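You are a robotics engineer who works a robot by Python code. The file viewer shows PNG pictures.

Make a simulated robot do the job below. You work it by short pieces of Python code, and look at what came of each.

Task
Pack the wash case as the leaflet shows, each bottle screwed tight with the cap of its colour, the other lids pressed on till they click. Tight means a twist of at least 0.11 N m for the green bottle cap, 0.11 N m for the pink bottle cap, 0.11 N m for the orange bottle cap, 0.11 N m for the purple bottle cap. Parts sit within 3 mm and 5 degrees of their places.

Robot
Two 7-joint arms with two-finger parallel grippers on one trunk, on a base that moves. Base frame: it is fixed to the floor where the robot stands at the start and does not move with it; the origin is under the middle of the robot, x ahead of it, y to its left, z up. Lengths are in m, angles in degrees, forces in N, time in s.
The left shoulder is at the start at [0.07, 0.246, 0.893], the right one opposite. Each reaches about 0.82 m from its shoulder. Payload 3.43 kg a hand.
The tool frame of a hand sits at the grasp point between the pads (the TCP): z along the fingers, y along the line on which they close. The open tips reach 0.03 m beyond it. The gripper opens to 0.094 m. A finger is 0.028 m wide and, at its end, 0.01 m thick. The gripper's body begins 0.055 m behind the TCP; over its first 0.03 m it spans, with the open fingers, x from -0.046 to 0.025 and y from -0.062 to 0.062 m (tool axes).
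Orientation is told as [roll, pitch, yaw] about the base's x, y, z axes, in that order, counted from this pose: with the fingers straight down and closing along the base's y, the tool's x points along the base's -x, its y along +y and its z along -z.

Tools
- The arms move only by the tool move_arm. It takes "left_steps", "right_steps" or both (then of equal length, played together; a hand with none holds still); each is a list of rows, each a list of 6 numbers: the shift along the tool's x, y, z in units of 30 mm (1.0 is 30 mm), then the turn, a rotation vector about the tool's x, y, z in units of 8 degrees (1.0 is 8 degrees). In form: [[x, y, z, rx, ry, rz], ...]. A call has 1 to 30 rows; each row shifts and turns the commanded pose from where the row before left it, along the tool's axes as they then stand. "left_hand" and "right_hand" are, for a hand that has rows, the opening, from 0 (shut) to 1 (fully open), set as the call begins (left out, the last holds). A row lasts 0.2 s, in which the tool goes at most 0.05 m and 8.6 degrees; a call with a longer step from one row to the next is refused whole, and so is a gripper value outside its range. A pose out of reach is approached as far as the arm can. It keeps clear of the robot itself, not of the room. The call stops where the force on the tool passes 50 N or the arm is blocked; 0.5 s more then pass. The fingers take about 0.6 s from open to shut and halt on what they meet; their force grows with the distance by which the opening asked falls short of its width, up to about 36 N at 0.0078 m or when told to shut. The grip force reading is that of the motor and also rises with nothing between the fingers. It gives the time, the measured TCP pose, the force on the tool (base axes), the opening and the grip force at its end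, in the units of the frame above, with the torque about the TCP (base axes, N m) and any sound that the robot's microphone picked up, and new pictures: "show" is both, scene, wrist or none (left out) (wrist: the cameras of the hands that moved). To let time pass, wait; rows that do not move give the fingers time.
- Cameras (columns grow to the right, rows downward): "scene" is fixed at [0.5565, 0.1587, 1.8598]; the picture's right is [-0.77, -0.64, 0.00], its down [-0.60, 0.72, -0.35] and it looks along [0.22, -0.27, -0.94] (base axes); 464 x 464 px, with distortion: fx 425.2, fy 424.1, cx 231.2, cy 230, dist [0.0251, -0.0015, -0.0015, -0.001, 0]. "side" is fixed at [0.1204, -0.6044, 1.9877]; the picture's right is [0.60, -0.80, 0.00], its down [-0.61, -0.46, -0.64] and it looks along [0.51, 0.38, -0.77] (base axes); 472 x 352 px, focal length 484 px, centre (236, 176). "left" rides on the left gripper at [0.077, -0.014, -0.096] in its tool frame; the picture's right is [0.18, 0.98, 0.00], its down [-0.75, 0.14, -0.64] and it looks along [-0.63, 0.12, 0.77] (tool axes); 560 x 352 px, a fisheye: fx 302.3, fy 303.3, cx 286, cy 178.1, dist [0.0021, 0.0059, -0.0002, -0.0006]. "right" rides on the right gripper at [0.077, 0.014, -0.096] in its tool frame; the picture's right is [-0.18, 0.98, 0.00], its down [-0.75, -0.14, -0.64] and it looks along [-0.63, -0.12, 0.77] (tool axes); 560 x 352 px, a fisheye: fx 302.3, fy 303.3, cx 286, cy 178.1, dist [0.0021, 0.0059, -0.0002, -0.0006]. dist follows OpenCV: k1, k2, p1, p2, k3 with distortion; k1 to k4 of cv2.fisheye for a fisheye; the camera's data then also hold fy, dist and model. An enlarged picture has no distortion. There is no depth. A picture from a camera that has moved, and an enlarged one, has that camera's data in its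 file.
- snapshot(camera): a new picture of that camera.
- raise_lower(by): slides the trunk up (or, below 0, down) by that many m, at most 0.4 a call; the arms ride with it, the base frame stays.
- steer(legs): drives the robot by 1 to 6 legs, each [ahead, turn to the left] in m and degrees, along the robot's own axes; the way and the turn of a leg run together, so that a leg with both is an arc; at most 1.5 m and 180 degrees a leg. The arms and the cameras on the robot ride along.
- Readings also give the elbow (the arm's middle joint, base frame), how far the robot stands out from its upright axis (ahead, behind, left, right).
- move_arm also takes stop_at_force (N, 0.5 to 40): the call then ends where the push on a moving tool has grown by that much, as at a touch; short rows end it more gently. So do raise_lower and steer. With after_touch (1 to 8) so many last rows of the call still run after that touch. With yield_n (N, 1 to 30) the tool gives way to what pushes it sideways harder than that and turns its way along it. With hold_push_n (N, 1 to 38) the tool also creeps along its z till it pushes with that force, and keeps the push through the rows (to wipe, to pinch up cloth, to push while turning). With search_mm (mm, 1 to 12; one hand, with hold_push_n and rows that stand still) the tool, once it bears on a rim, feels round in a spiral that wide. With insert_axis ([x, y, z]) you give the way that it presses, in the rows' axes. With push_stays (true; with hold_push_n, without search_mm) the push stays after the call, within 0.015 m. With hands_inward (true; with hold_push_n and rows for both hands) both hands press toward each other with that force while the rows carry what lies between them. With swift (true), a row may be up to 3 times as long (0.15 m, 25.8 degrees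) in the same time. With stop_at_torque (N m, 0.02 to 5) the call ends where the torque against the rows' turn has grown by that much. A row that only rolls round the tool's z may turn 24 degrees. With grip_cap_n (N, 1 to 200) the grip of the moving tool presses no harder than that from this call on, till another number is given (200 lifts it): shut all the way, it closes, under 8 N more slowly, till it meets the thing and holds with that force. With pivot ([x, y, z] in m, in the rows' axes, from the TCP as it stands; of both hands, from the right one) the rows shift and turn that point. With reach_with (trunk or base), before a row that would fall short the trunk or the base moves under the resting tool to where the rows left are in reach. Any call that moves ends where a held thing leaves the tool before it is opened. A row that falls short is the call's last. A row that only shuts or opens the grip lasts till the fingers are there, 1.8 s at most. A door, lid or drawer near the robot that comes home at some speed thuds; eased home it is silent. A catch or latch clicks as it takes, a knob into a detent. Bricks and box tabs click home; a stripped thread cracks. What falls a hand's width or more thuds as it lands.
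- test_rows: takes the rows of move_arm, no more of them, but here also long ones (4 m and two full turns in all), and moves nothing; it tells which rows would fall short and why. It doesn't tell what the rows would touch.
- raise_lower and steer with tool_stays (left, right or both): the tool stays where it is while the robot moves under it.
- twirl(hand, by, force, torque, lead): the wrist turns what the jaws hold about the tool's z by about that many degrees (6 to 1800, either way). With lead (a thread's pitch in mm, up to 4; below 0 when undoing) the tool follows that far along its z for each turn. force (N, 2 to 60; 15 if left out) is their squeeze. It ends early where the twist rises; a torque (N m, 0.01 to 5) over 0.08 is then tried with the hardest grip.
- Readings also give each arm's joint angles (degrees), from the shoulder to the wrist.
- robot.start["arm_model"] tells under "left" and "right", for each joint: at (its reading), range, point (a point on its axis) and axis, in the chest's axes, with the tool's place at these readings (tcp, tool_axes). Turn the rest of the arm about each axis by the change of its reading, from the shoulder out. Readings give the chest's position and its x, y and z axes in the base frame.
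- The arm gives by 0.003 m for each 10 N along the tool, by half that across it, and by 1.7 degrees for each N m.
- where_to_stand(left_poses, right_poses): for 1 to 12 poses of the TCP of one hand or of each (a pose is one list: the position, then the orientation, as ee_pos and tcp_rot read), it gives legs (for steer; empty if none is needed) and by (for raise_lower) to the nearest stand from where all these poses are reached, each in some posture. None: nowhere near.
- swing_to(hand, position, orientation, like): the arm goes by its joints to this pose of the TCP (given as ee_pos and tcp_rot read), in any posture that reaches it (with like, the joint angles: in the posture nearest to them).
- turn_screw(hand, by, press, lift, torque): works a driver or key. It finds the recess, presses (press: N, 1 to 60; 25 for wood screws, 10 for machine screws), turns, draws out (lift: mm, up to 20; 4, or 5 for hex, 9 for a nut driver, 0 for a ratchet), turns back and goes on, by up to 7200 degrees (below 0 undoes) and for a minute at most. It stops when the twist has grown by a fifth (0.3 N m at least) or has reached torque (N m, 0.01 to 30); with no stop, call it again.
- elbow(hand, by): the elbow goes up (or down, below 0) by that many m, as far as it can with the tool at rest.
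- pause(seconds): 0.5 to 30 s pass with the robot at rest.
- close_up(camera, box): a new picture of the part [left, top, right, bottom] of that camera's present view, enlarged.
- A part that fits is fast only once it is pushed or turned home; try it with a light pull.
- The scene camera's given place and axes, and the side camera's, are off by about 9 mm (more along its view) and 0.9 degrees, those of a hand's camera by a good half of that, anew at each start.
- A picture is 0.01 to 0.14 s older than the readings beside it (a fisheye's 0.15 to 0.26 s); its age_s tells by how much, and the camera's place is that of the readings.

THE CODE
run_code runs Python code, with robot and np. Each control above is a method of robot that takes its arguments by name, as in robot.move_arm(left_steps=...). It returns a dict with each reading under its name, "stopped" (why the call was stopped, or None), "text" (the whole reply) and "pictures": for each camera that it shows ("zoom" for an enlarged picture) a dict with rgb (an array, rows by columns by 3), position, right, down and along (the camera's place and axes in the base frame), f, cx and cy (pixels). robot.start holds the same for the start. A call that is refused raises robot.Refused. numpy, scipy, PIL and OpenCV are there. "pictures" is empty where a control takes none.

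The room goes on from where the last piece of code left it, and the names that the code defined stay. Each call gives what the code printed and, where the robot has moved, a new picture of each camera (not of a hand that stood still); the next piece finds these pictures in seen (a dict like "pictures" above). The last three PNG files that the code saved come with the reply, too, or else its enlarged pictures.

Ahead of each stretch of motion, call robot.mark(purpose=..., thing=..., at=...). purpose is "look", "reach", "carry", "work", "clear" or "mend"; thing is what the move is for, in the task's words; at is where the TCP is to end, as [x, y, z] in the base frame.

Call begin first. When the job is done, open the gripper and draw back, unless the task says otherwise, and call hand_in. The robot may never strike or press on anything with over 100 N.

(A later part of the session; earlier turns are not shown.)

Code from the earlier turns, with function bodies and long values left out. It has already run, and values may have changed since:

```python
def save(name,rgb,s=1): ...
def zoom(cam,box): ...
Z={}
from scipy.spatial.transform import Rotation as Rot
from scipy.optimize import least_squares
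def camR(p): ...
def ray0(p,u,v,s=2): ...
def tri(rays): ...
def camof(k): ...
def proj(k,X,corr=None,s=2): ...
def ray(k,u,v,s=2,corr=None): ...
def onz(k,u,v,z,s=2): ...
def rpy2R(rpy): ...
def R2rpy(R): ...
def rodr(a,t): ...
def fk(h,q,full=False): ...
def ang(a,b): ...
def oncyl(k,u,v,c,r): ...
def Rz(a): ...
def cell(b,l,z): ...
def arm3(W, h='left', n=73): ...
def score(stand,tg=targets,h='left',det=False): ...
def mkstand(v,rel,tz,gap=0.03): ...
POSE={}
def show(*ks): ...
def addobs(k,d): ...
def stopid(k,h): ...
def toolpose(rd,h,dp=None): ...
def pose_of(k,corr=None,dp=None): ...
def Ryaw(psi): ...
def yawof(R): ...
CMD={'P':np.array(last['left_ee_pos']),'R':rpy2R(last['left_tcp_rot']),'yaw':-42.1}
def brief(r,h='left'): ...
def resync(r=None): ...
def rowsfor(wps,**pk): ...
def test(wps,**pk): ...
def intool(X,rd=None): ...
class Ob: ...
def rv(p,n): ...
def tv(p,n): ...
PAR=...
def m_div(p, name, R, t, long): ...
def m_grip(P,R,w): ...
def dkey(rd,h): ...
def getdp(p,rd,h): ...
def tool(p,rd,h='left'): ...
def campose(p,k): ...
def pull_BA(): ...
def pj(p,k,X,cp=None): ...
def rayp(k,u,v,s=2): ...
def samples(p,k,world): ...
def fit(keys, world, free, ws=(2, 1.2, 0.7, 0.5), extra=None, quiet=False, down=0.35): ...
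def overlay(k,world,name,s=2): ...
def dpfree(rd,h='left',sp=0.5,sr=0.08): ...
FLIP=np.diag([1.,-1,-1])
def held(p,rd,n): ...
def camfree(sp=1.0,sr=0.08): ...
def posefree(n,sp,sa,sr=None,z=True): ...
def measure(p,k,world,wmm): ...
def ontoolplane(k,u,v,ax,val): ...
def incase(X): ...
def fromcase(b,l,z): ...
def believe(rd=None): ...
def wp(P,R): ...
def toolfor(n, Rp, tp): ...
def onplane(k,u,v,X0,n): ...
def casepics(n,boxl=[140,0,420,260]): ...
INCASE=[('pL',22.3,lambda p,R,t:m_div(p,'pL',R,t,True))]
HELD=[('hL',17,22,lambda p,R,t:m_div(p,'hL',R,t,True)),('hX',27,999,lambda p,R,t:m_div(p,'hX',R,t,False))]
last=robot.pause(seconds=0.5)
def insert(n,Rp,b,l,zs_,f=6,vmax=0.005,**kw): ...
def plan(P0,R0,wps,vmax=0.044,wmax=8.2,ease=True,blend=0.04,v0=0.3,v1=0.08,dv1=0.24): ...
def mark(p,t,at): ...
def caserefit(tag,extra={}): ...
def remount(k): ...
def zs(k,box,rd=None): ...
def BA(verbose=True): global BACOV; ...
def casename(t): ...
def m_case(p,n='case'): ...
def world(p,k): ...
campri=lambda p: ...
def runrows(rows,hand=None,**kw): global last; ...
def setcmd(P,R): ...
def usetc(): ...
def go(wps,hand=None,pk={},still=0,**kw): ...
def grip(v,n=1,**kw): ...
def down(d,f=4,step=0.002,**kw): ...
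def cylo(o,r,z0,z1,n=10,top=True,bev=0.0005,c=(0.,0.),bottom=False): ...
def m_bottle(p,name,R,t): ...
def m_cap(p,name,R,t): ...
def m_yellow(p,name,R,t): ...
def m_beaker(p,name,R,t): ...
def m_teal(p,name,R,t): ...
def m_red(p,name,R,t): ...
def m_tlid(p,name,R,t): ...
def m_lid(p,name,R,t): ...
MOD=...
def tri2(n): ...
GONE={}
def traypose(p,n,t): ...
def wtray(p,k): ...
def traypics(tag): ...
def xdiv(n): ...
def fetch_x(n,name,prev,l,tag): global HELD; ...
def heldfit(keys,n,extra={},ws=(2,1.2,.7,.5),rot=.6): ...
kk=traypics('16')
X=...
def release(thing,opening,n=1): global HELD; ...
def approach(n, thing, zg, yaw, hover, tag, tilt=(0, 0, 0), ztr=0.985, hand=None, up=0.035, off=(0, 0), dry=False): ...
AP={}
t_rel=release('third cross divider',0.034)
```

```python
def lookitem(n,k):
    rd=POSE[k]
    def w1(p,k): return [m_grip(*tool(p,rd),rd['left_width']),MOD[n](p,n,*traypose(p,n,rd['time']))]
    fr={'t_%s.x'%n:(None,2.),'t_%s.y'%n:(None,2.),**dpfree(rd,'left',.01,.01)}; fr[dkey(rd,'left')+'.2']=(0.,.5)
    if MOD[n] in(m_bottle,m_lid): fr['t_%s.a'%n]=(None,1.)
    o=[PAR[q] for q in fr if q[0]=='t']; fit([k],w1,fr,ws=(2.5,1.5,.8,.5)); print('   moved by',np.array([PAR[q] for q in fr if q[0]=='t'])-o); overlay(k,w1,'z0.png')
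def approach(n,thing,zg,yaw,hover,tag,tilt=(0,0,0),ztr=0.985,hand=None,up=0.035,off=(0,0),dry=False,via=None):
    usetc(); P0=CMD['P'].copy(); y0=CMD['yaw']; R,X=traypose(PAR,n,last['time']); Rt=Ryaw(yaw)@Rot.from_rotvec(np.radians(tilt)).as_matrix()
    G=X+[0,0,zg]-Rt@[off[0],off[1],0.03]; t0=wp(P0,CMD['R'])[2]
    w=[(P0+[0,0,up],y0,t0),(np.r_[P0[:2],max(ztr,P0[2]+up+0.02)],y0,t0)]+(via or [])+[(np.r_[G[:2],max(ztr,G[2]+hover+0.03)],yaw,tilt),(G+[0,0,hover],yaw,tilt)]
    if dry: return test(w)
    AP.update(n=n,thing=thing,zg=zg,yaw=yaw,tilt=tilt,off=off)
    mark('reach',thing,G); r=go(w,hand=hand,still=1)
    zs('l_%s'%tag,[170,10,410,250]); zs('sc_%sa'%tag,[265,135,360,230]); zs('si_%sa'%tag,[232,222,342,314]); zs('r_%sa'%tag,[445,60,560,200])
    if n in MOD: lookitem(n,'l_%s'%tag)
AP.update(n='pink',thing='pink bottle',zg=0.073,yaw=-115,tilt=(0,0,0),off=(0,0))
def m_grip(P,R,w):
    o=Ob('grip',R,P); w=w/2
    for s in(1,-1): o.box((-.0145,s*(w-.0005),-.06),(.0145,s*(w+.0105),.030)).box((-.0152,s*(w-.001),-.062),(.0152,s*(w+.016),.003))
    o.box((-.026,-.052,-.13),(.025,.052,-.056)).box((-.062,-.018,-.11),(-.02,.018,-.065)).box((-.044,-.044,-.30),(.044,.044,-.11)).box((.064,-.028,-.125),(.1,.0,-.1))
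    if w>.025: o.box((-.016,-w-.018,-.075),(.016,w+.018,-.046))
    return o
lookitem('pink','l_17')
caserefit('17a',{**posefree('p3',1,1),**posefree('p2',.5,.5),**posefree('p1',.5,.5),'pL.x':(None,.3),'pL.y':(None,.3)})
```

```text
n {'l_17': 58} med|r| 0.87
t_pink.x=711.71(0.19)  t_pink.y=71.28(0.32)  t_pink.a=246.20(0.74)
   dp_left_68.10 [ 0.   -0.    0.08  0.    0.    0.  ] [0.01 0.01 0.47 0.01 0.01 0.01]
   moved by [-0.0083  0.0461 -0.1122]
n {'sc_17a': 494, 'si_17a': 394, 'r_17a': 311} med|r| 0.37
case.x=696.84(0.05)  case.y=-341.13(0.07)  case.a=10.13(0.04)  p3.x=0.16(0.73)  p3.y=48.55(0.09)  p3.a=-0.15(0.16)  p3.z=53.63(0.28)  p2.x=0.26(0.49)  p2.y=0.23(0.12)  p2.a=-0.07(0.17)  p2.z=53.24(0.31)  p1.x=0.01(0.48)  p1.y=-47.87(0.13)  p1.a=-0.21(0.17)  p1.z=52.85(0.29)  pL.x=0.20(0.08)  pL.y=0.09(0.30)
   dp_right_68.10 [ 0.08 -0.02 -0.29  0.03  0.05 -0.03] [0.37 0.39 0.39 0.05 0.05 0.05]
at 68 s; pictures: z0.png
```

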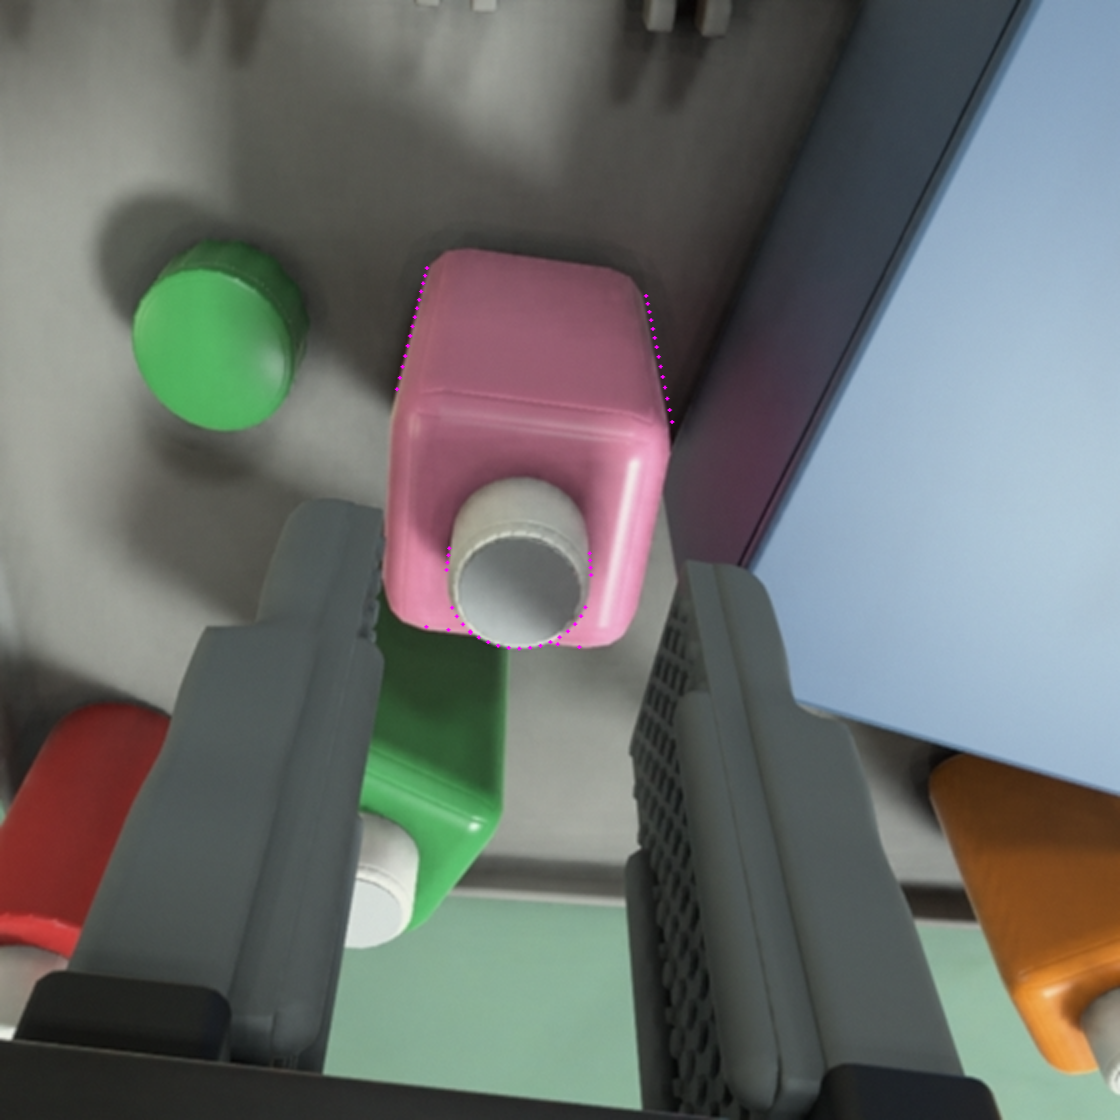

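```python
PAR.update(bW=18.95,nR=9.3)
def sethold(n,h,t):
    P,Rt=tool(PAR,last); R,X=traypose(PAR,n,t); F=Rt@FLIP; loc=F.T@(X-P)*1000; Rr=F.T@R
    a=np.degrees(np.arctan2(Rr[1,0],Rr[0,0])); 
    f=least_squares(lambda x:(Rot.from_rotvec(np.radians([x[0],x[1],0])).as_matrix()@Rz(x[2])-Rr).ravel(),[0,0,a]).x
    PAR.update({h+'.x':loc[0],h+'.y':0.,h+'.z':loc[2],h+'.rx':0.,h+'.ry':f[1],h+'.a':f[2]}); print('in hand',loc.round(1),f.round(1))
    HELD.append((h,last['time']-0.1,9999,lambda p,R,t:MOD[n](p,h,R,t)))
def take(wmin,wmax,**kw):
    n=AP['n']; believe(); R,X=traypose(PAR,n,last['time']); Rt=Ryaw(AP['yaw'])@Rot.from_rotvec(np.radians(AP['tilt'])).as_matrix()
    G=X+[0,0,AP['zg']]-Rt@[AP['off'][0],AP['off'][1],0.03]; d=CMD['P'][2]-G[2]; t0=wp(CMD['P'],CMD['R'])
    r=go([(G+[0,0,d*0.55],t0[1],t0[2]),(G,t0[1],t0[2])],pk=dict(vmax=0.014,v1=0.2,dv1=0.4)); assert r['stopped'] is None
    r=grip(0,**kw); assert wmin<r['left_width']<wmax; GONE[n]=r['time']-0.05; sethold(n,'h_'+n,r['time']-0.1)
def heldfit(keys,n,extra={},ws=(2,1.2,.7,.5),rot=.6,yaw=None,sy=.3):
    rd=POSE[keys[0]]
    fit(keys,world,{n+'.x':(None,1.),n+'.z':(None,.7),n+'.y':(0.,sy),n+'.a':(None,yaw or rot),n+'.rx':(None,rot),n+'.ry':(None,rot),**dpfree(rd,'left',.8,.12),**dpfree(rd,'right'),**extra},ws=ws)
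    R,t=held(PAR,rd,n); Rc=rv(PAR,'case').T@R; print('held in case',incase(t).round(2),'rot',Rot.from_matrix(Rc).as_euler('zyx',degrees=True).round(2)); return R,t
def carry(n,thing,b,l,zh,zend,turn,tag,Rp=None,clear=0.917,clear2=0.0,dry=False,via=None):
    # zh: hover height of the part's foot in the case frame (mm); turn: expected yaw change
    h='h_'+n; usetc(); P0=CMD['P'].copy(); y0=CMD['yaw']; t0=wp(P0,CMD['R'])[2]; Rp=rv(PAR,'case')@Rz(180) if Rp is None else Rp
    CMD['yaw']=y0+turn; Hh=wp(*toolfor(h,Rp,fromcase(b,l,zh))); CMD['yaw']=y0; print('hover',Hh)
    lift=clear-PAR['tray.z']/1000+0.008; z2=max(P0[2]+lift-0.01,Hh[0][2]+0.045)
    w=[(P0+[0,0,0.04],y0,t0),(P0+[0,0,lift+0.012],y0,t0)]+(via or [])+[(np.r_[Hh[0][:2],z2],Hh[1],Hh[2]),Hh]
    if dry: return test(w,blend=0.03)
    mark('carry',thing,Hh[0]-[0,0,(zh-zend)/1000]); r=go(w,still=1,pk=dict(blend=0.03)); assert r['stopped'] is None
    zs('l_%s'%tag,[140,0,420,260]); zs('si_%s'%tag,[232,215,342,314]); zs('r_%s'%tag,[445,60,560,200]); zs('sc_%s'%tag,[265,128,365,228])
    return ['l_%s'%tag,'si_%s'%tag,'r_%s'%tag,'sc_%s'%tag]
take(0.015,0.021)
carry('pink','pink bottle',24,72,67,3,-56,'18',dry=True)
ks=carry('pink','pink bottle',24,72,67,3,-56,'18')
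R,t=heldfit(ks,'h_pink',yaw=1.5)
overlay(ks[0],world,'z0.png'); overlay(ks[2],world,'z1.png'); overlay(ks[1],world,'z2.png')
```

```text
t 69.3 stop None | pos [0.7101, 0.0708, 0.908] rot [-0.2, 0.3, -115.3] F [-0.5, -0.5, 0.5] M [-0.01, 0.0, -0.02] w 0.0339 g 0.0 
   q [151.2, 22.4, -36.6, 127.4, 7.4, -19.3, -112.8] elbow [0.5844, 0.0647, 1.4088] chest [0.1755, -0.0673, 1.1941]
   >> left joints allow a turn about the tool's z of: [110.0, -330.0]
   vs TC mm [ 0.  -0.1  0.3] deg [ 0.32  0.04 -0.25]
   vs aim mm [ 0.3 -1.2 -0.3]
t 69.9 stop None | pos [0.7101, 0.0706, 0.9079] rot [-0.1, 0.3, -114.8] F [-0.7, 1.0, 0.4] M [-0.02, -0.03, -0.02] w 0.018 g 36.5 
   q [151.2, 22.4, -36.5, 127.4, 7.6, -19.3, -112.5] elbow [0.5844, 0.0647, 1.4088] chest [0.1754, -0.0673, 1.1941]
   >> left joints allow a turn about the tool's z of: [110.0, -330.0]
   vs TC mm [ 0.  -0.3  0.1] deg [ 0.23 -0.06  0.28]
in hand [   0.6    0.7 -102.6] [  -0.1    0.3 -178.9]
hover (array([ 0.7067, -0.2662,  0.9716]), np.float64(-171.01593451762537), array([ 0. ,  0.3, -0. ]))
15 rows: every row is in reach
hover (array([ 0.7067, -0.2662,  0.9716]), np.float64(-171.01593451762537), array([ 0. ,  0.3, -0. ]))
t 73.4 stop None | pos [0.7062, -0.2658, 0.9718] rot [0.0, 0.6, -170.7] F [0.0, -0.7, -0.7] M [0.02, 0.02, 0.01] w 0.018 g 35.9 
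   q [139.1, -8.1, -0.2, 97.0, 21.5, -48.6, -117.3] elbow [0.5205, -0.1038, 1.3898] chest [0.1753, -0.0676, 1.1939]
   >> left joints allow a turn about the tool's z of: [110.0, -50.0]
   vs TC mm [-0.5  0.4  0.2] deg [ 0.05 -0.3   0.32]
   vs aim mm [-0.5  0.4  0.2]
n {'l_18': 249, 'si_18': 402, 'r_18': 320, 'sc_18': 288} med|r| 0.6
h_pink.x=-0.78(0.29)  h_pink.z=-102.63(0.47)  h_pink.y=0.10(0.17)  h_pink.a=-178.69(0.50)  h_pink.rx=0.02(0.23)  h_pink.ry=0.09(0.35)
   dp_left_73.40 [ 1.05  0.49 -0.24  0.02 -0.04 -0.02] [0.24 0.2  0.29 0.09 0.1  0.08]
   dp_right_73.40 [ 0.16  0.21 -0.27  0.03  0.04  0.  ] [0.36 0.37 0.39 0.05 0.05 0.04]
held in case [23.95 72.92 66.85] rot [-179.54   -0.55    0.03]
at 73 s; pictures: scene, left, side, z0.png, z1.png, z2.png
```

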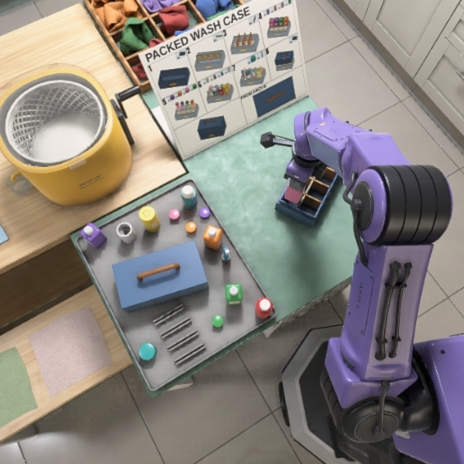

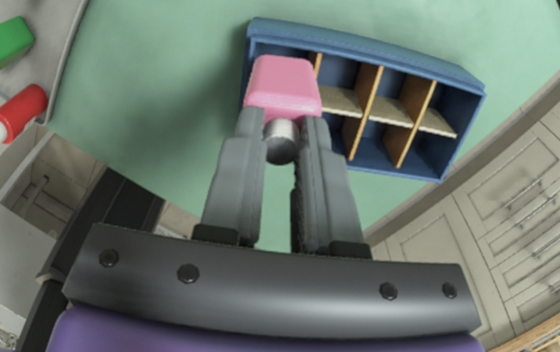

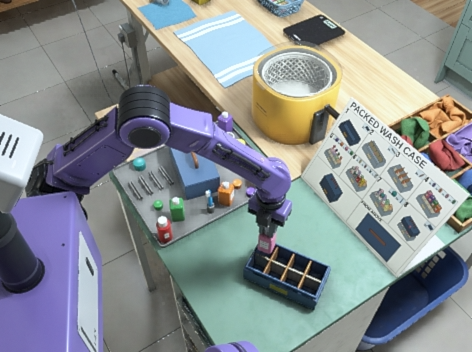

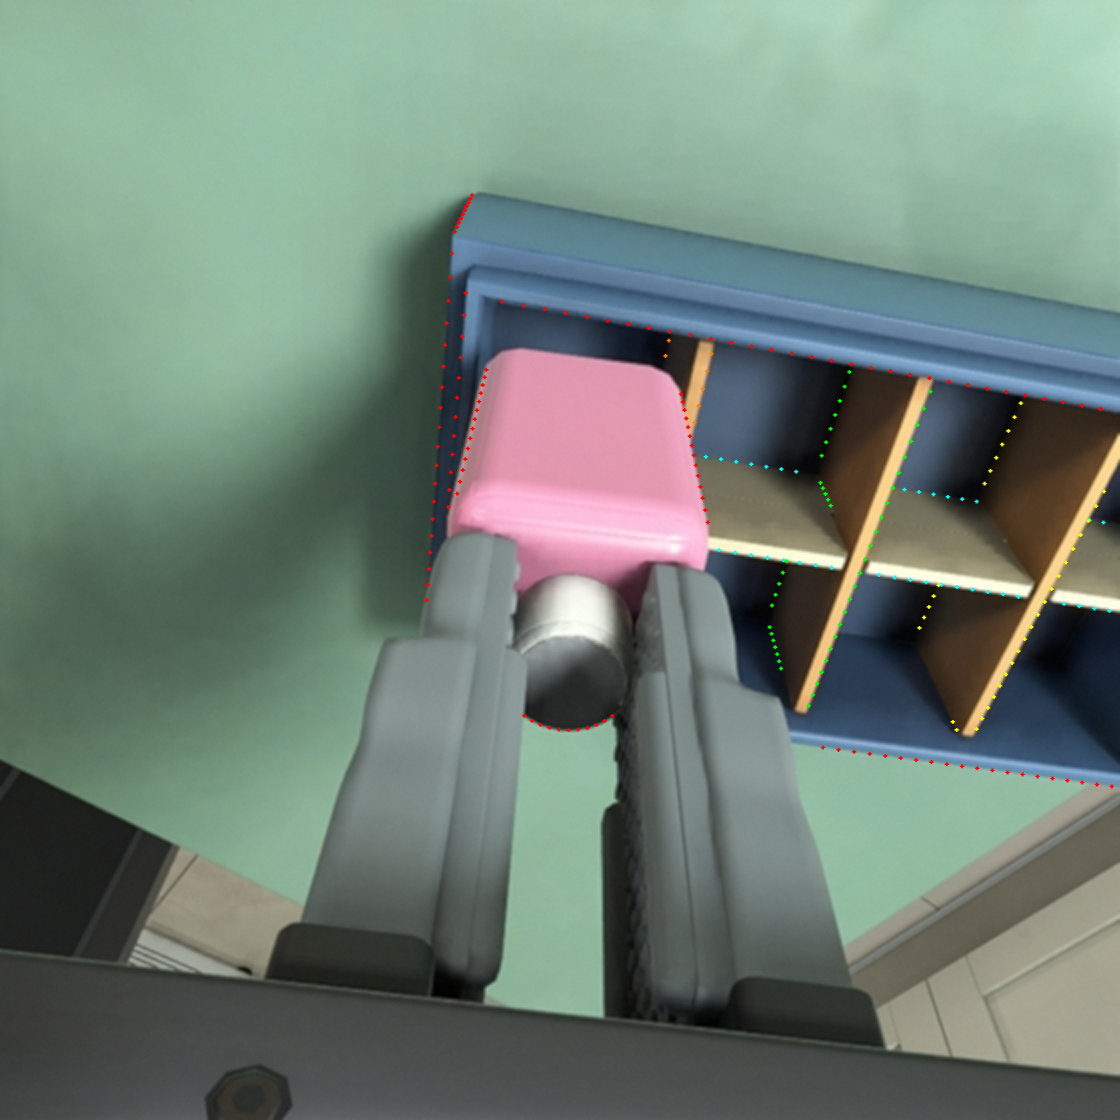

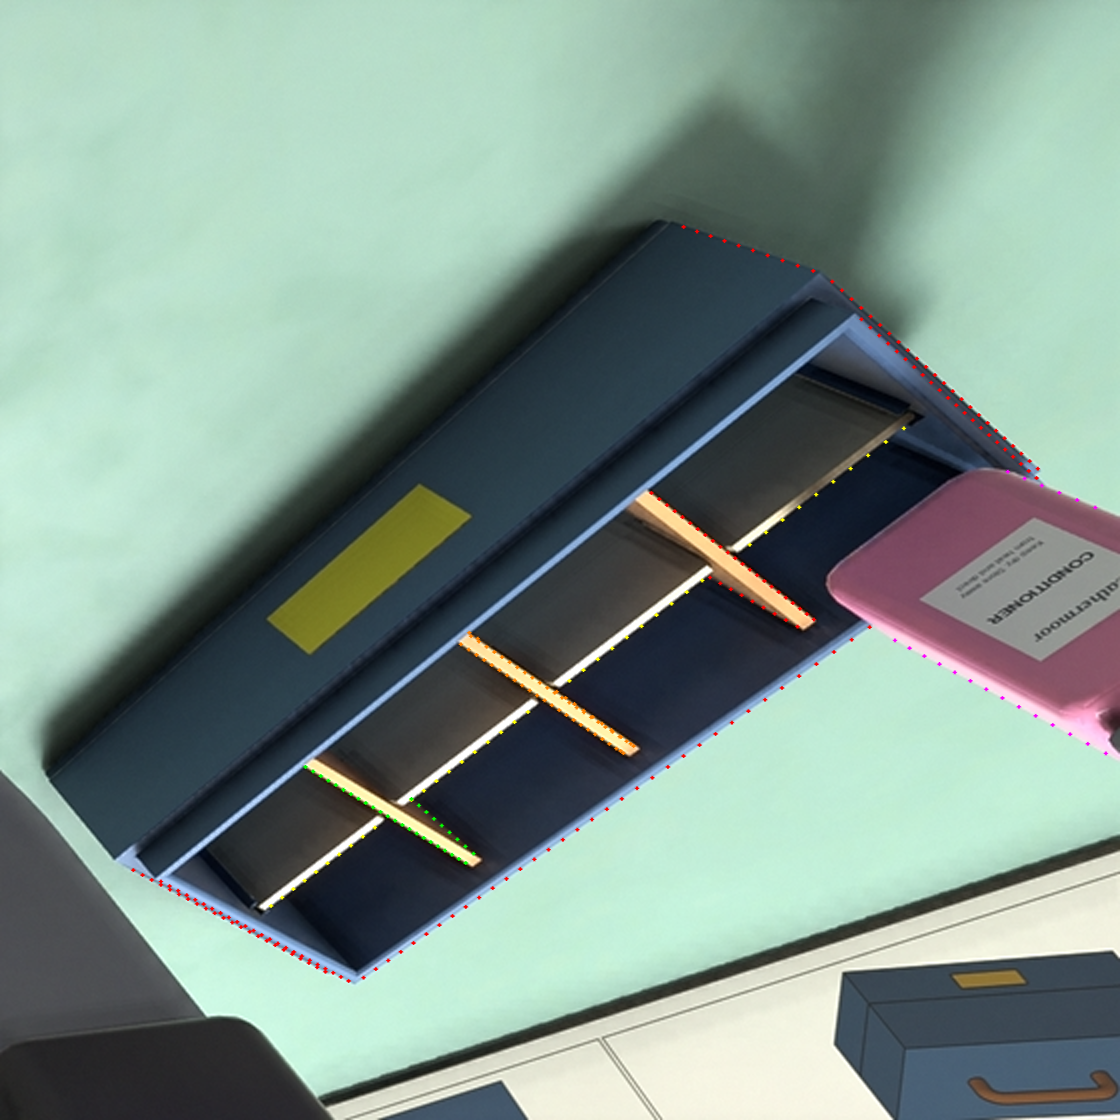

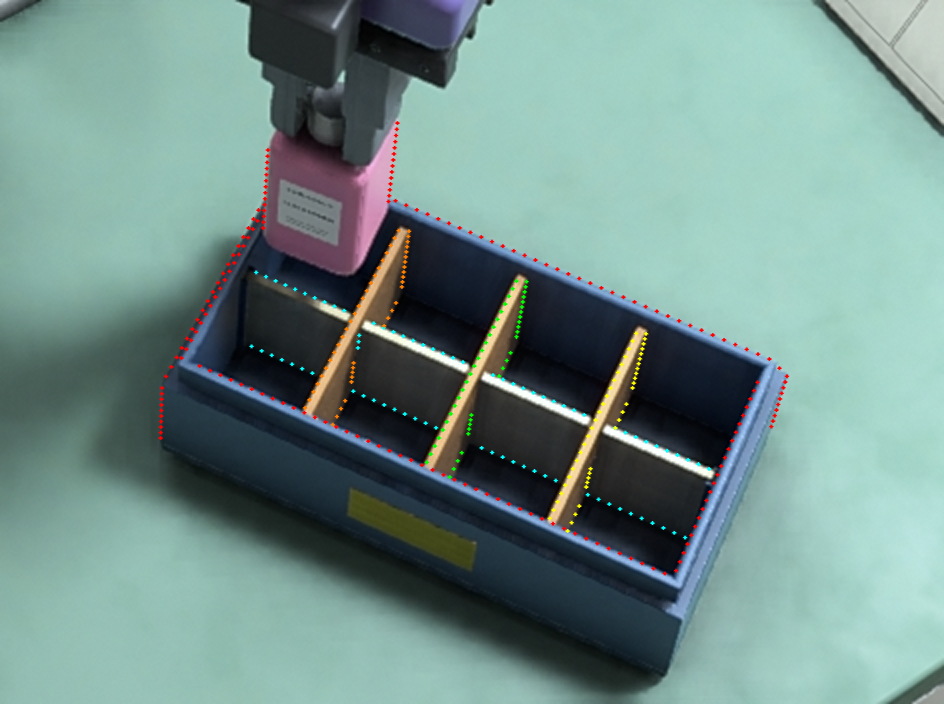

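```python
def setdown(n,b,l,z0,z1=-2.,Rp=None,f=4,vmax=0.005):
    believe(); Rp=rv(PAR,'case')@Rz(180) if Rp is None else Rp
    r=insert('h_'+n,Rp,b,l,(z0-3,z0-12,z1),f=f,vmax=vmax)
    R,t=held(PAR,last,'h_'+n); c=incase(t); e=Rot.from_matrix(rv(PAR,'case').T@R).as_euler('zyx',degrees=True); print('   part in case',c.round(1),e.round(1)); return c,e
def placed(n,c,e,t_rel,z=3.):
    q='c_'+n; PAR.update({q+'.x':c[0],q+'.y':c[1],q+'.z':z,q+'.a':e[0]}); INCASE.append((q,t_rel,lambda p,R,t:MOD[n](p,q,R,t)))
c,e=setdown('pink',24,71.9,67)
assert last['stopped'] and c[2]<5
t_rel=release('pink bottle',0.034); placed('pink',c,e,t_rel)
approach('green','green bottle',0.0730,-145,0.022,'19',dry=True)
approach('green','green bottle',0.0730,-145,0.022,'19')
caserefit('19a',posefree('c_pink',1.5,2,z=False)); overlay('si_19a',world,'z1.png')
```

```text
t 77.4 stop stopped in row 17 (left hand): the force on the tool changed by as much as was asked; the commanded pose now lies on the row's line, as far along as the tool got | pos [0.7086, -0.2669, 0.9068] rot [0.1, 0.2, -171.3] F [-0.2, 0.2, 0.3] M [0.03, 0.0, 0.01] w 0.018 g 36.7 
   q [129.7, -8.0, -0.7, 94.1, 20.3, -41.2, -120.7] elbow [0.5431, -0.1234, 1.3505] chest [0.1756, -0.0675, 1.1919]
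   >> left joints allow a turn about the tool's z of: [110.0, -70.0]
   >> stopped in row 17 (left hand): the force on the tool changed by as much as was asked; the commanded pose now lies on the row's line, as far along as the tool got
   vs TC mm [1.2 0.  3.6] deg [-0.   -0.4   0.13]
   vs aim mm [ 0.2 -0.8  4.1]
   part in case [24.2 70.9  2.1] [179.9  -0.1  -0.1]
t 77.9 stop None | pos [0.7087, -0.2671, 0.9066] rot [0.1, 0.2, -171.3] F [-0.8, -0.1, 0.6] M [-0.02, -0.02, 0.02] w 0.0339 g 0.0 
   q [129.7, -8.1, -0.7, 94.1, 20.3, -41.2, -120.6] elbow [0.5431, -0.1234, 1.3505] chest [0.1756, -0.0675, 1.192]
   >> left joints allow a turn about the tool's z of: [110.0, -70.0]
   vs TC mm [ 0.1 -0.2 -0.2] deg [-0.   -0.34  0.11]
13 rows: every row is in reach
t 81.0 stop None | pos [0.6671, 0.0196, 0.9325] rot [0.1, -0.3, -145.1] F [-0.7, -1.2, -0.6] M [-0.01, 0.0, 0.04] w 0.0339 g 0.0 
   q [155.6, 13.3, -29.4, 136.6, 9.6, -18.4, -135.1] elbow [0.5509, 0.0385, 1.436] chest [0.1758, -0.0673, 1.1921]
   >> left joints allow a turn about the tool's z of: [90.0, -350.0]
   vs TC mm [-0.9 -0.6  2.2] deg [-0.25  0.19 -0.1 ]
   vs aim mm [-0.9 -0.6  2.2]
n {'l_19': 57} med|r| 0.45
t_green.x=669.22(0.22)  t_green.y=18.57(0.21)  t_green.a=133.04(0.86)
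   dp_left_81.00 [ 0.    0.   -0.13  0.    0.    0.  ] [0.01 0.01 0.39 0.01 0.01 0.01]
   moved by [-0.6342 -1.0063 -0.1283]
n {'sc_19a': 499, 'si_19a': 434, 'r_19a': 332} med|r| 0.42
case.x=696.85(0.04)  case.y=-341.14(0.05)  case.a=10.12(0.04)  c_pink.x=23.55(0.16)  c_pink.y=70.83(0.13)  c_pink.a=179.24(0.61)
   dp_right_81.00 [-0.06  0.07 -0.17  0.03  0.06 -0.01] [0.35 0.38 0.38 0.06 0.05 0.05]
at 81 s; pictures: scene, left, side, z0.png, z1.png
```

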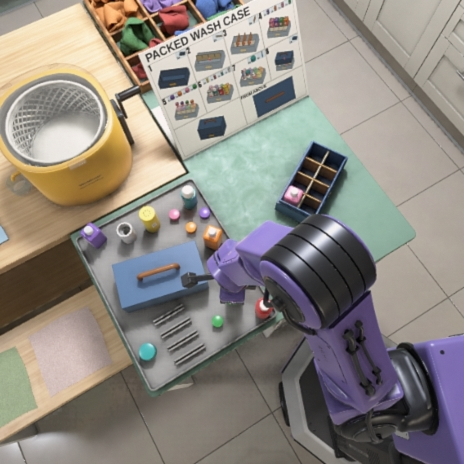

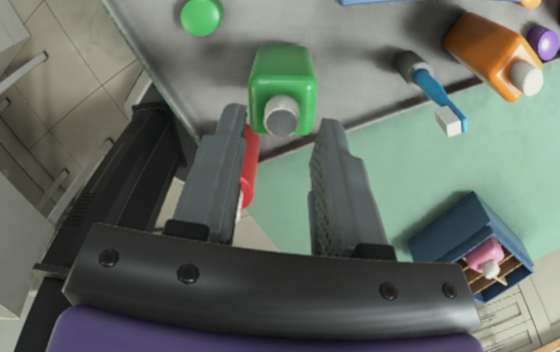

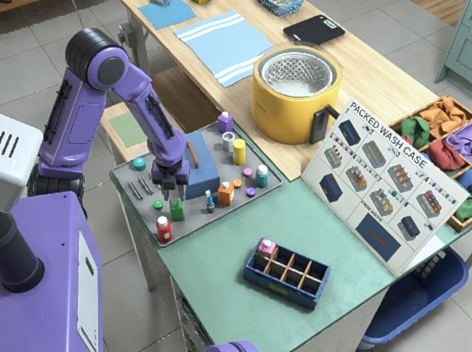

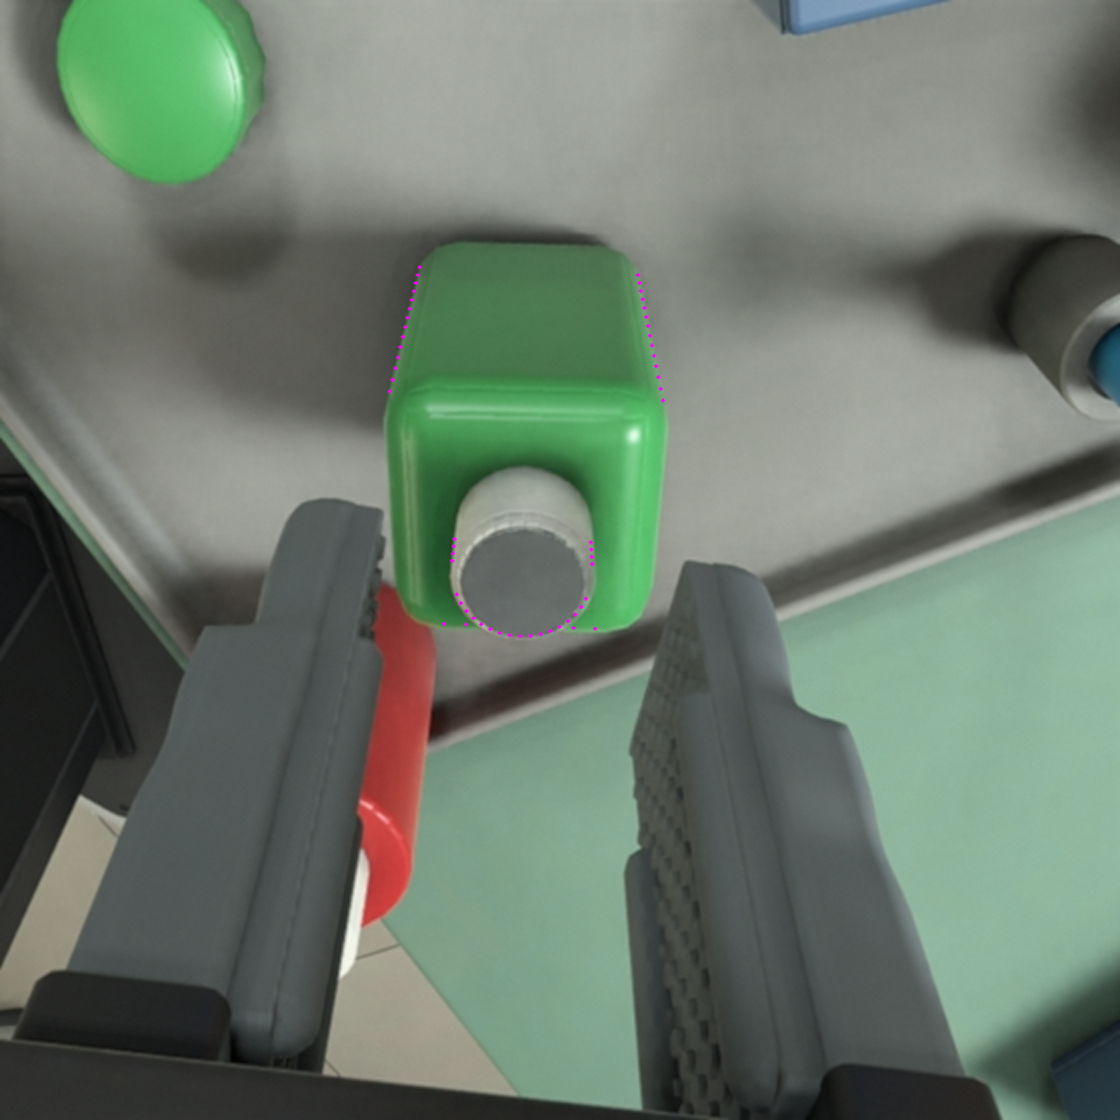

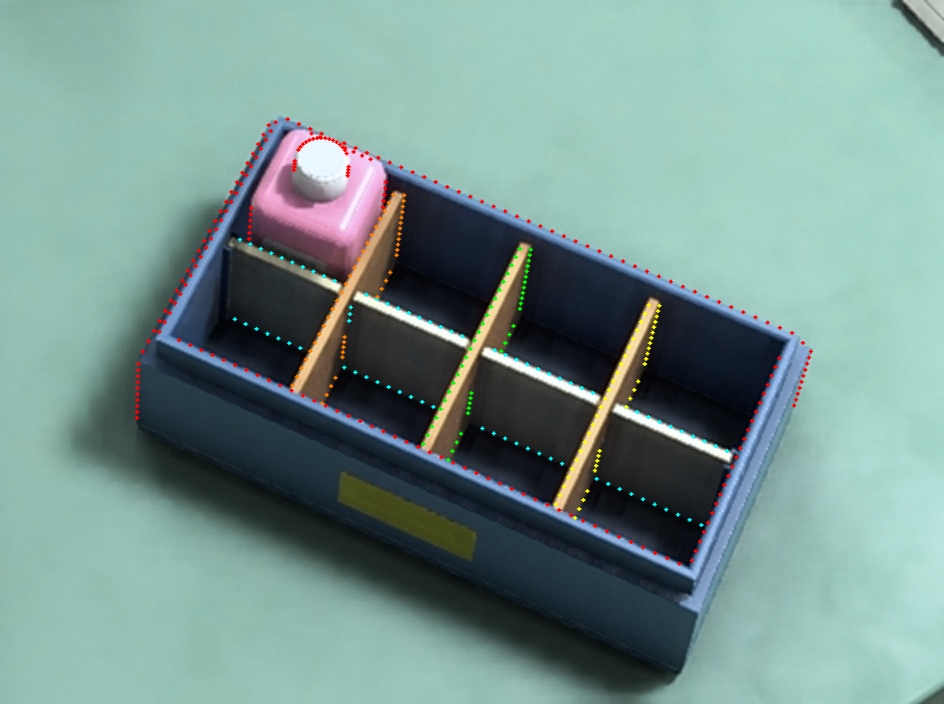

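```python
PAR['nR']=9.5
take(0.015,0.021)
carry('green','green bottle',24,-24,67,3,57,'20',dry=True)
```

```text
t 82.2 stop None | pos [0.6675, 0.0209, 0.9068] rot [0.0, -0.3, -145.0] F [-0.5, 0.5, 0.0] M [0.02, 0.03, -0.01] w 0.0339 g 0.1 
   q [150.7, 16.3, -28.0, 135.0, 8.1, -13.9, -136.0] elbow [0.5733, 0.0342, 1.4165] chest [0.1757, -0.0675, 1.1921]
   >> left joints allow a turn about the tool's z of: [110.0, -360.0]
   vs TC mm [-0.6  1.2 -0.2] deg [-0.13  0.22  0.01]
   vs aim mm [ 0.1  1.7 -1.5]
t 82.8 stop None | pos [0.6676, 0.0207, 0.9066] rot [0.1, -0.3, -145.0] F [0.1, 1.0, 0.1] M [-0.01, -0.04, 0.01] w 0.0179 g 36.1 
   q [150.7, 16.3, -28.0, 135.0, 8.0, -13.8, -136.0] elbow [0.5733, 0.0342, 1.4165] chest [0.1756, -0.0674, 1.1921]
   >> left joints allow a turn about the tool's z of: [110.0, -360.0]
   vs TC mm [-0.3  0.6 -0.4] deg [-0.2   0.13  0.01]
in hand [  -0.5   -1.  -101.3] [ 0.1 -0.3 98.2]
hover (array([ 0.7247, -0.3595,  0.9704]), np.float64(-88.06027628097884), array([ 0. , -0.3,  0. ]))
16 rows: every row is in reach
at 83 s; pictures: scene, left, side
```

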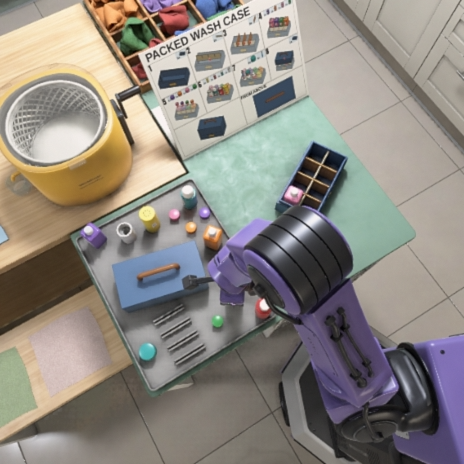

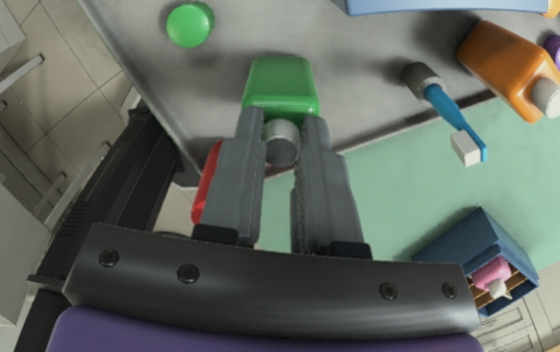

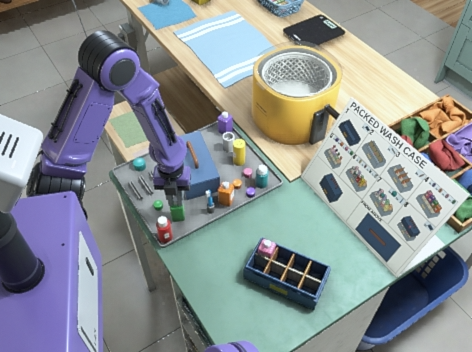

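```python
def traycheck(tag,names):
    kk=traypics(tag); old={n:(PAR['t_%s.x'%n],PAR['t_%s.y'%n]) for n in names}
    a=seen_ref['sc']; b=zoom('scene',[60,170,290,400])['rgb']; m=np.concatenate([a,b],1); save('z2.png',m); seen_ref['sc']=b
seen_ref={'sc':Z['sc_tray3']['rgb']}
ks=carry('green','green bottle',24,-24,67,3,57,'20')
R,t=heldfit(ks,'h_green',yaw=1.5); overlay(ks[0],world,'z1.png')
c=incase(t); assert abs(c[0]-24)<3 and abs(c[1]+24)<3
c,e=setdown('green',24,-23.7,67)
assert last['stopped'] and c[2]<5
traycheck('20',[])
```

```text
hover (array([ 0.7247, -0.3595,  0.9704]), np.float64(-88.06027628097884), array([ 0. , -0.3,  0. ]))
t 86.7 stop None | pos [0.7259, -0.3596, 0.9709] rot [-0.1, -0.5, -88.2] F [-0.4, -0.5, -0.4] M [0.02, -0.02, 0.0] w 0.0179 g 35.9 
   q [125.5, -11.5, 1.4, 71.0, 24.2, -63.1, -23.0] elbow [0.5376, -0.141, 1.3325] chest [0.1758, -0.0676, 1.1919]
   >> left joints allow a turn about the tool's z of: [190.0, -70.0]
   vs TC mm [ 1.2 -0.1  0.5] deg [-0.2   0.09 -0.14]
   vs aim mm [ 1.2 -0.1  0.5]
n {'l_20': 236, 'si_20': 446, 'r_20': 367, 'sc_20': 477} med|r| 0.56
h_green.x=-0.63(0.27)  h_green.z=-101.56(0.45)  h_green.y=0.13(0.20)  h_green.a=98.33(0.54)  h_green.rx=-0.34(0.25)  h_green.ry=-0.12(0.30)
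   dp_left_86.70 [-0.67  0.52 -0.08  0.08  0.02 -0.04] [0.22 0.24 0.27 0.1  0.1  0.08]
   dp_right_86.70 [ 0.03  0.13 -0.27  0.03  0.06 -0.01] [0.35 0.37 0.38 0.05 0.05 0.04]
held in case [ 24.25 -23.96  67.2 ] rot [179.97  -0.18  -0.33]
t 90.6 stop stopped in row 17 (left hand): the force on the tool changed by as much as was asked; the commanded pose now lies on the row's line, as far along as the tool got | pos [0.7256, -0.3608, 0.9076] rot [-0.4, 0.1, -88.1] F [0.0, -0.7, -1.7] M [-0.03, -0.02, 0.03] w 0.0179 g 35.8 
   q [117.0, -11.8, 0.6, 67.5, 22.2, -57.7, -24.3] elbow [0.547, -0.1566, 1.2953] chest [0.1759, -0.0677, 1.1919]
   >> left joints allow a turn about the tool's z of: [190.0, -90.0]
   >> stopped in row 17 (left hand): the force on the tool changed by as much as was asked; the commanded pose now lies on the row's line, as far along as the tool got
   vs TC mm [ 0.3 -1.1  5.9] deg [ 0.13  0.16 -0.05]
   vs aim mm [ 0.2 -1.4  6. ]
   part in case [ 24.  -24.7   4. ] [-179.9    0.     0.2]
at 91 s; pictures: scene, left, side, z1.png, z2.png
```

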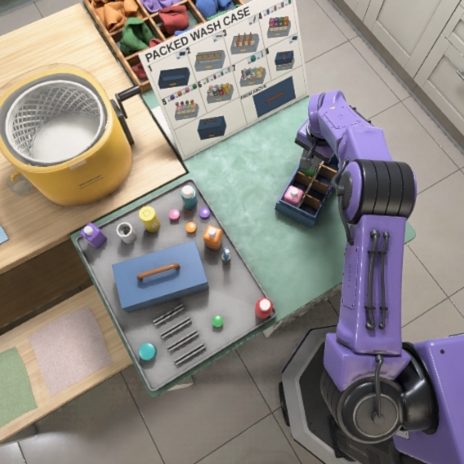

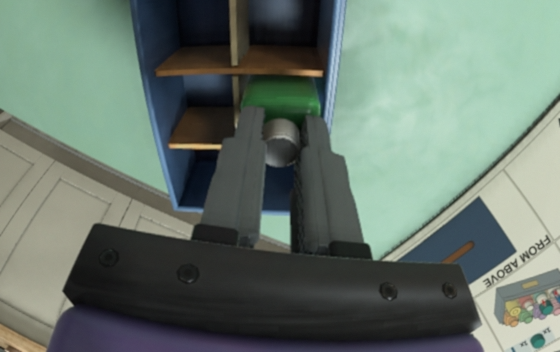

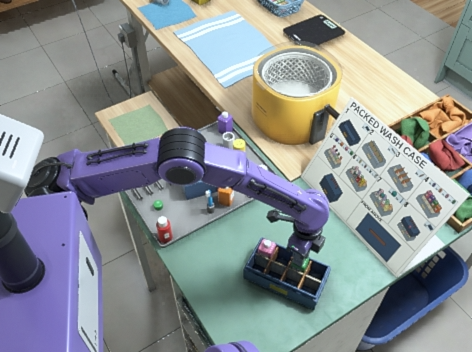

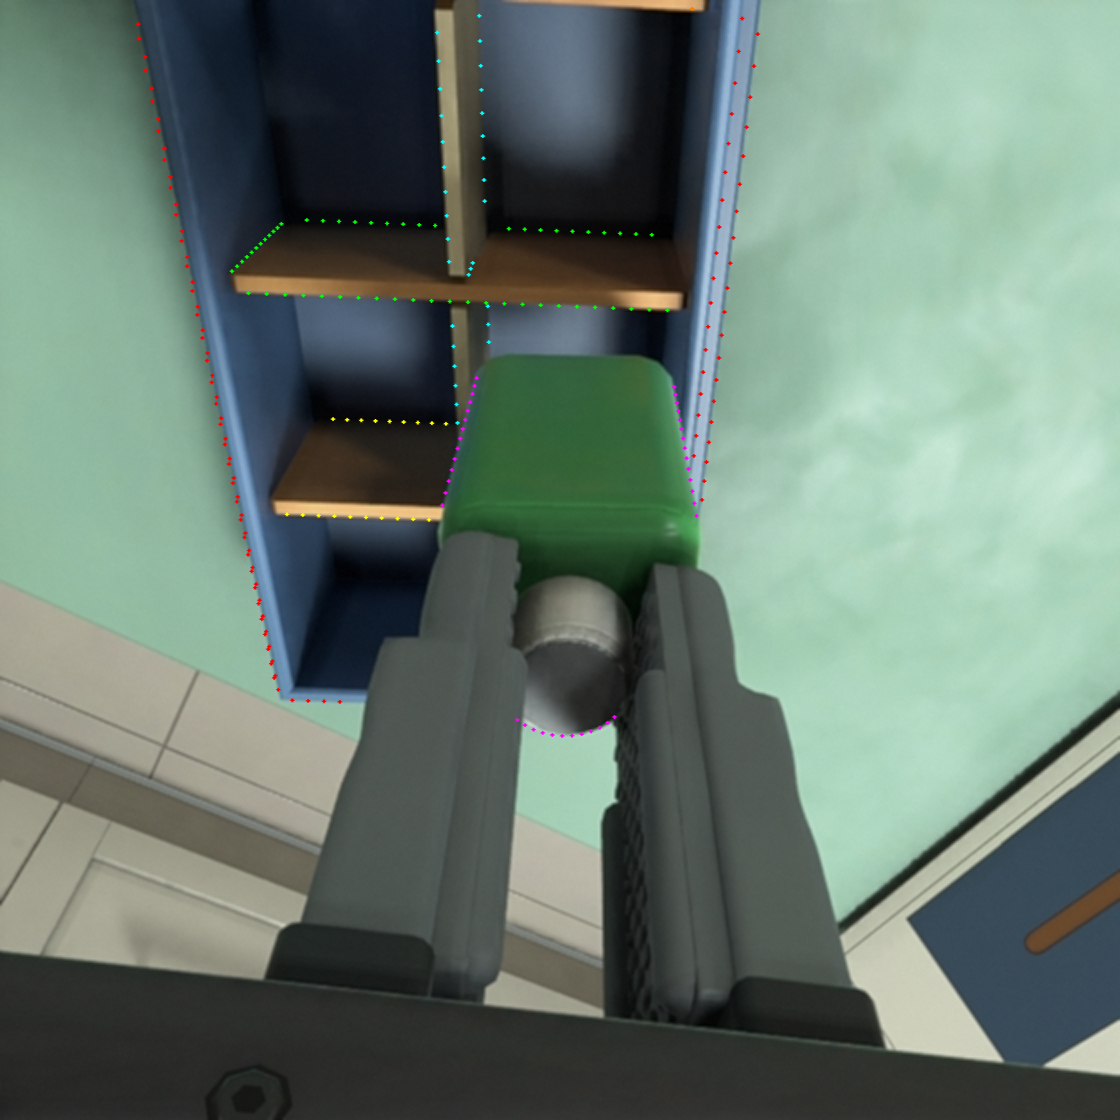

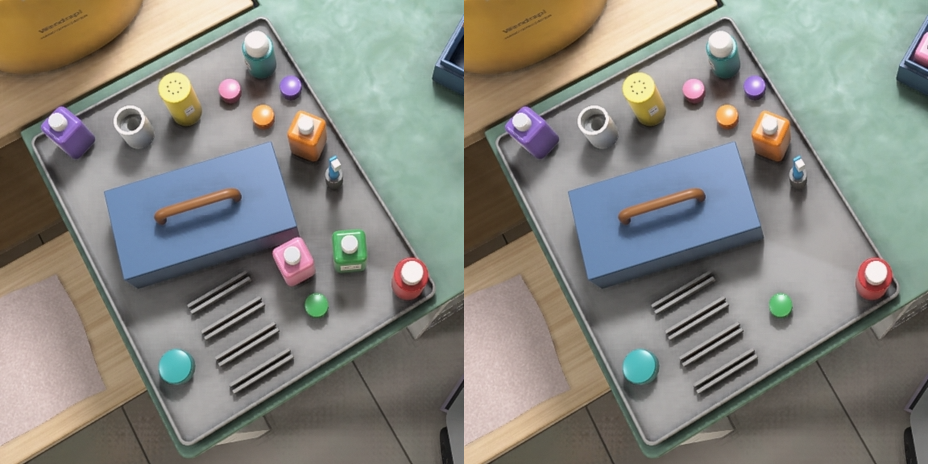

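```python
t_rel=release('green bottle',0.034); placed('green',c,e,t_rel)
approach('orange','orange bottle',0.0730,-68,0.022,'21')
caserefit('21a',posefree('c_green',1.5,2,z=False)); overlay('sc_21a',world,'z1.png')
```

```text
t 91.3 stop None | pos [0.7248, -0.3591, 0.9084] rot [-0.4, 0.1, -88.1] F [0.3, -0.3, -0.1] M [0.01, -0.01, 0.03] w 0.0337 g 0.1 
   q [117.1, -11.7, 0.6, 67.8, 22.1, -57.6, -24.5] elbow [0.5511, -0.1536, 1.2931] chest [0.1756, -0.0675, 1.1919]
   >> left joints allow a turn about the tool's z of: [190.0, -90.0]
   vs TC mm [-0.8  1.7  0.8] deg [ 0.11  0.14 -0.05]
t 94.3 stop None | pos [0.7987, -0.0573, 0.9303] rot [0.0, -0.1, -68.0] F [0.5, 0.6, 0.6] M [0.01, 0.01, 0.02] w 0.0337 g 0.2 
   q [139.5, 14.9, -20.0, 104.5, 13.7, -38.2, -44.1] elbow [0.5976, -0.0048, 1.3821] chest [0.1756, -0.0673, 1.1915]
   >> left joints allow a turn about the tool's z of: [190.0, -250.0]
   vs TC mm [-0.2  0.8 -0. ] deg [-0.09 -0.04 -0.  ]
   vs aim mm [-0.2  0.8 -0. ]
n {'l_21': 57} med|r| 0.94
t_orange.x=799.94(0.21)  t_orange.y=-59.88(0.32)  t_orange.a=287.91(0.73)
   dp_left_94.30 [ 0.    0.    0.03  0.   -0.    0.  ] [0.01 0.01 0.47 0.01 0.01 0.01]
   moved by [-0.5757 -0.8692 -0.0604]
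n {'sc_21a': 356, 'si_21a': 464, 'r_21a': 370} med|r| 0.49
case.x=696.85(0.05)  case.y=-341.13(0.06)  case.a=10.11(0.04)  c_green.x=23.37(0.15)  c_green.y=-23.82(0.13)  c_green.a=-180.72(0.71)
   dp_right_94.30 [ 0.18 -0.01 -0.35  0.03  0.05 -0.03] [0.36 0.38 0.39 0.05 0.05 0.05]
at 94 s; pictures: scene, left, side, z0.png, z1.png
```

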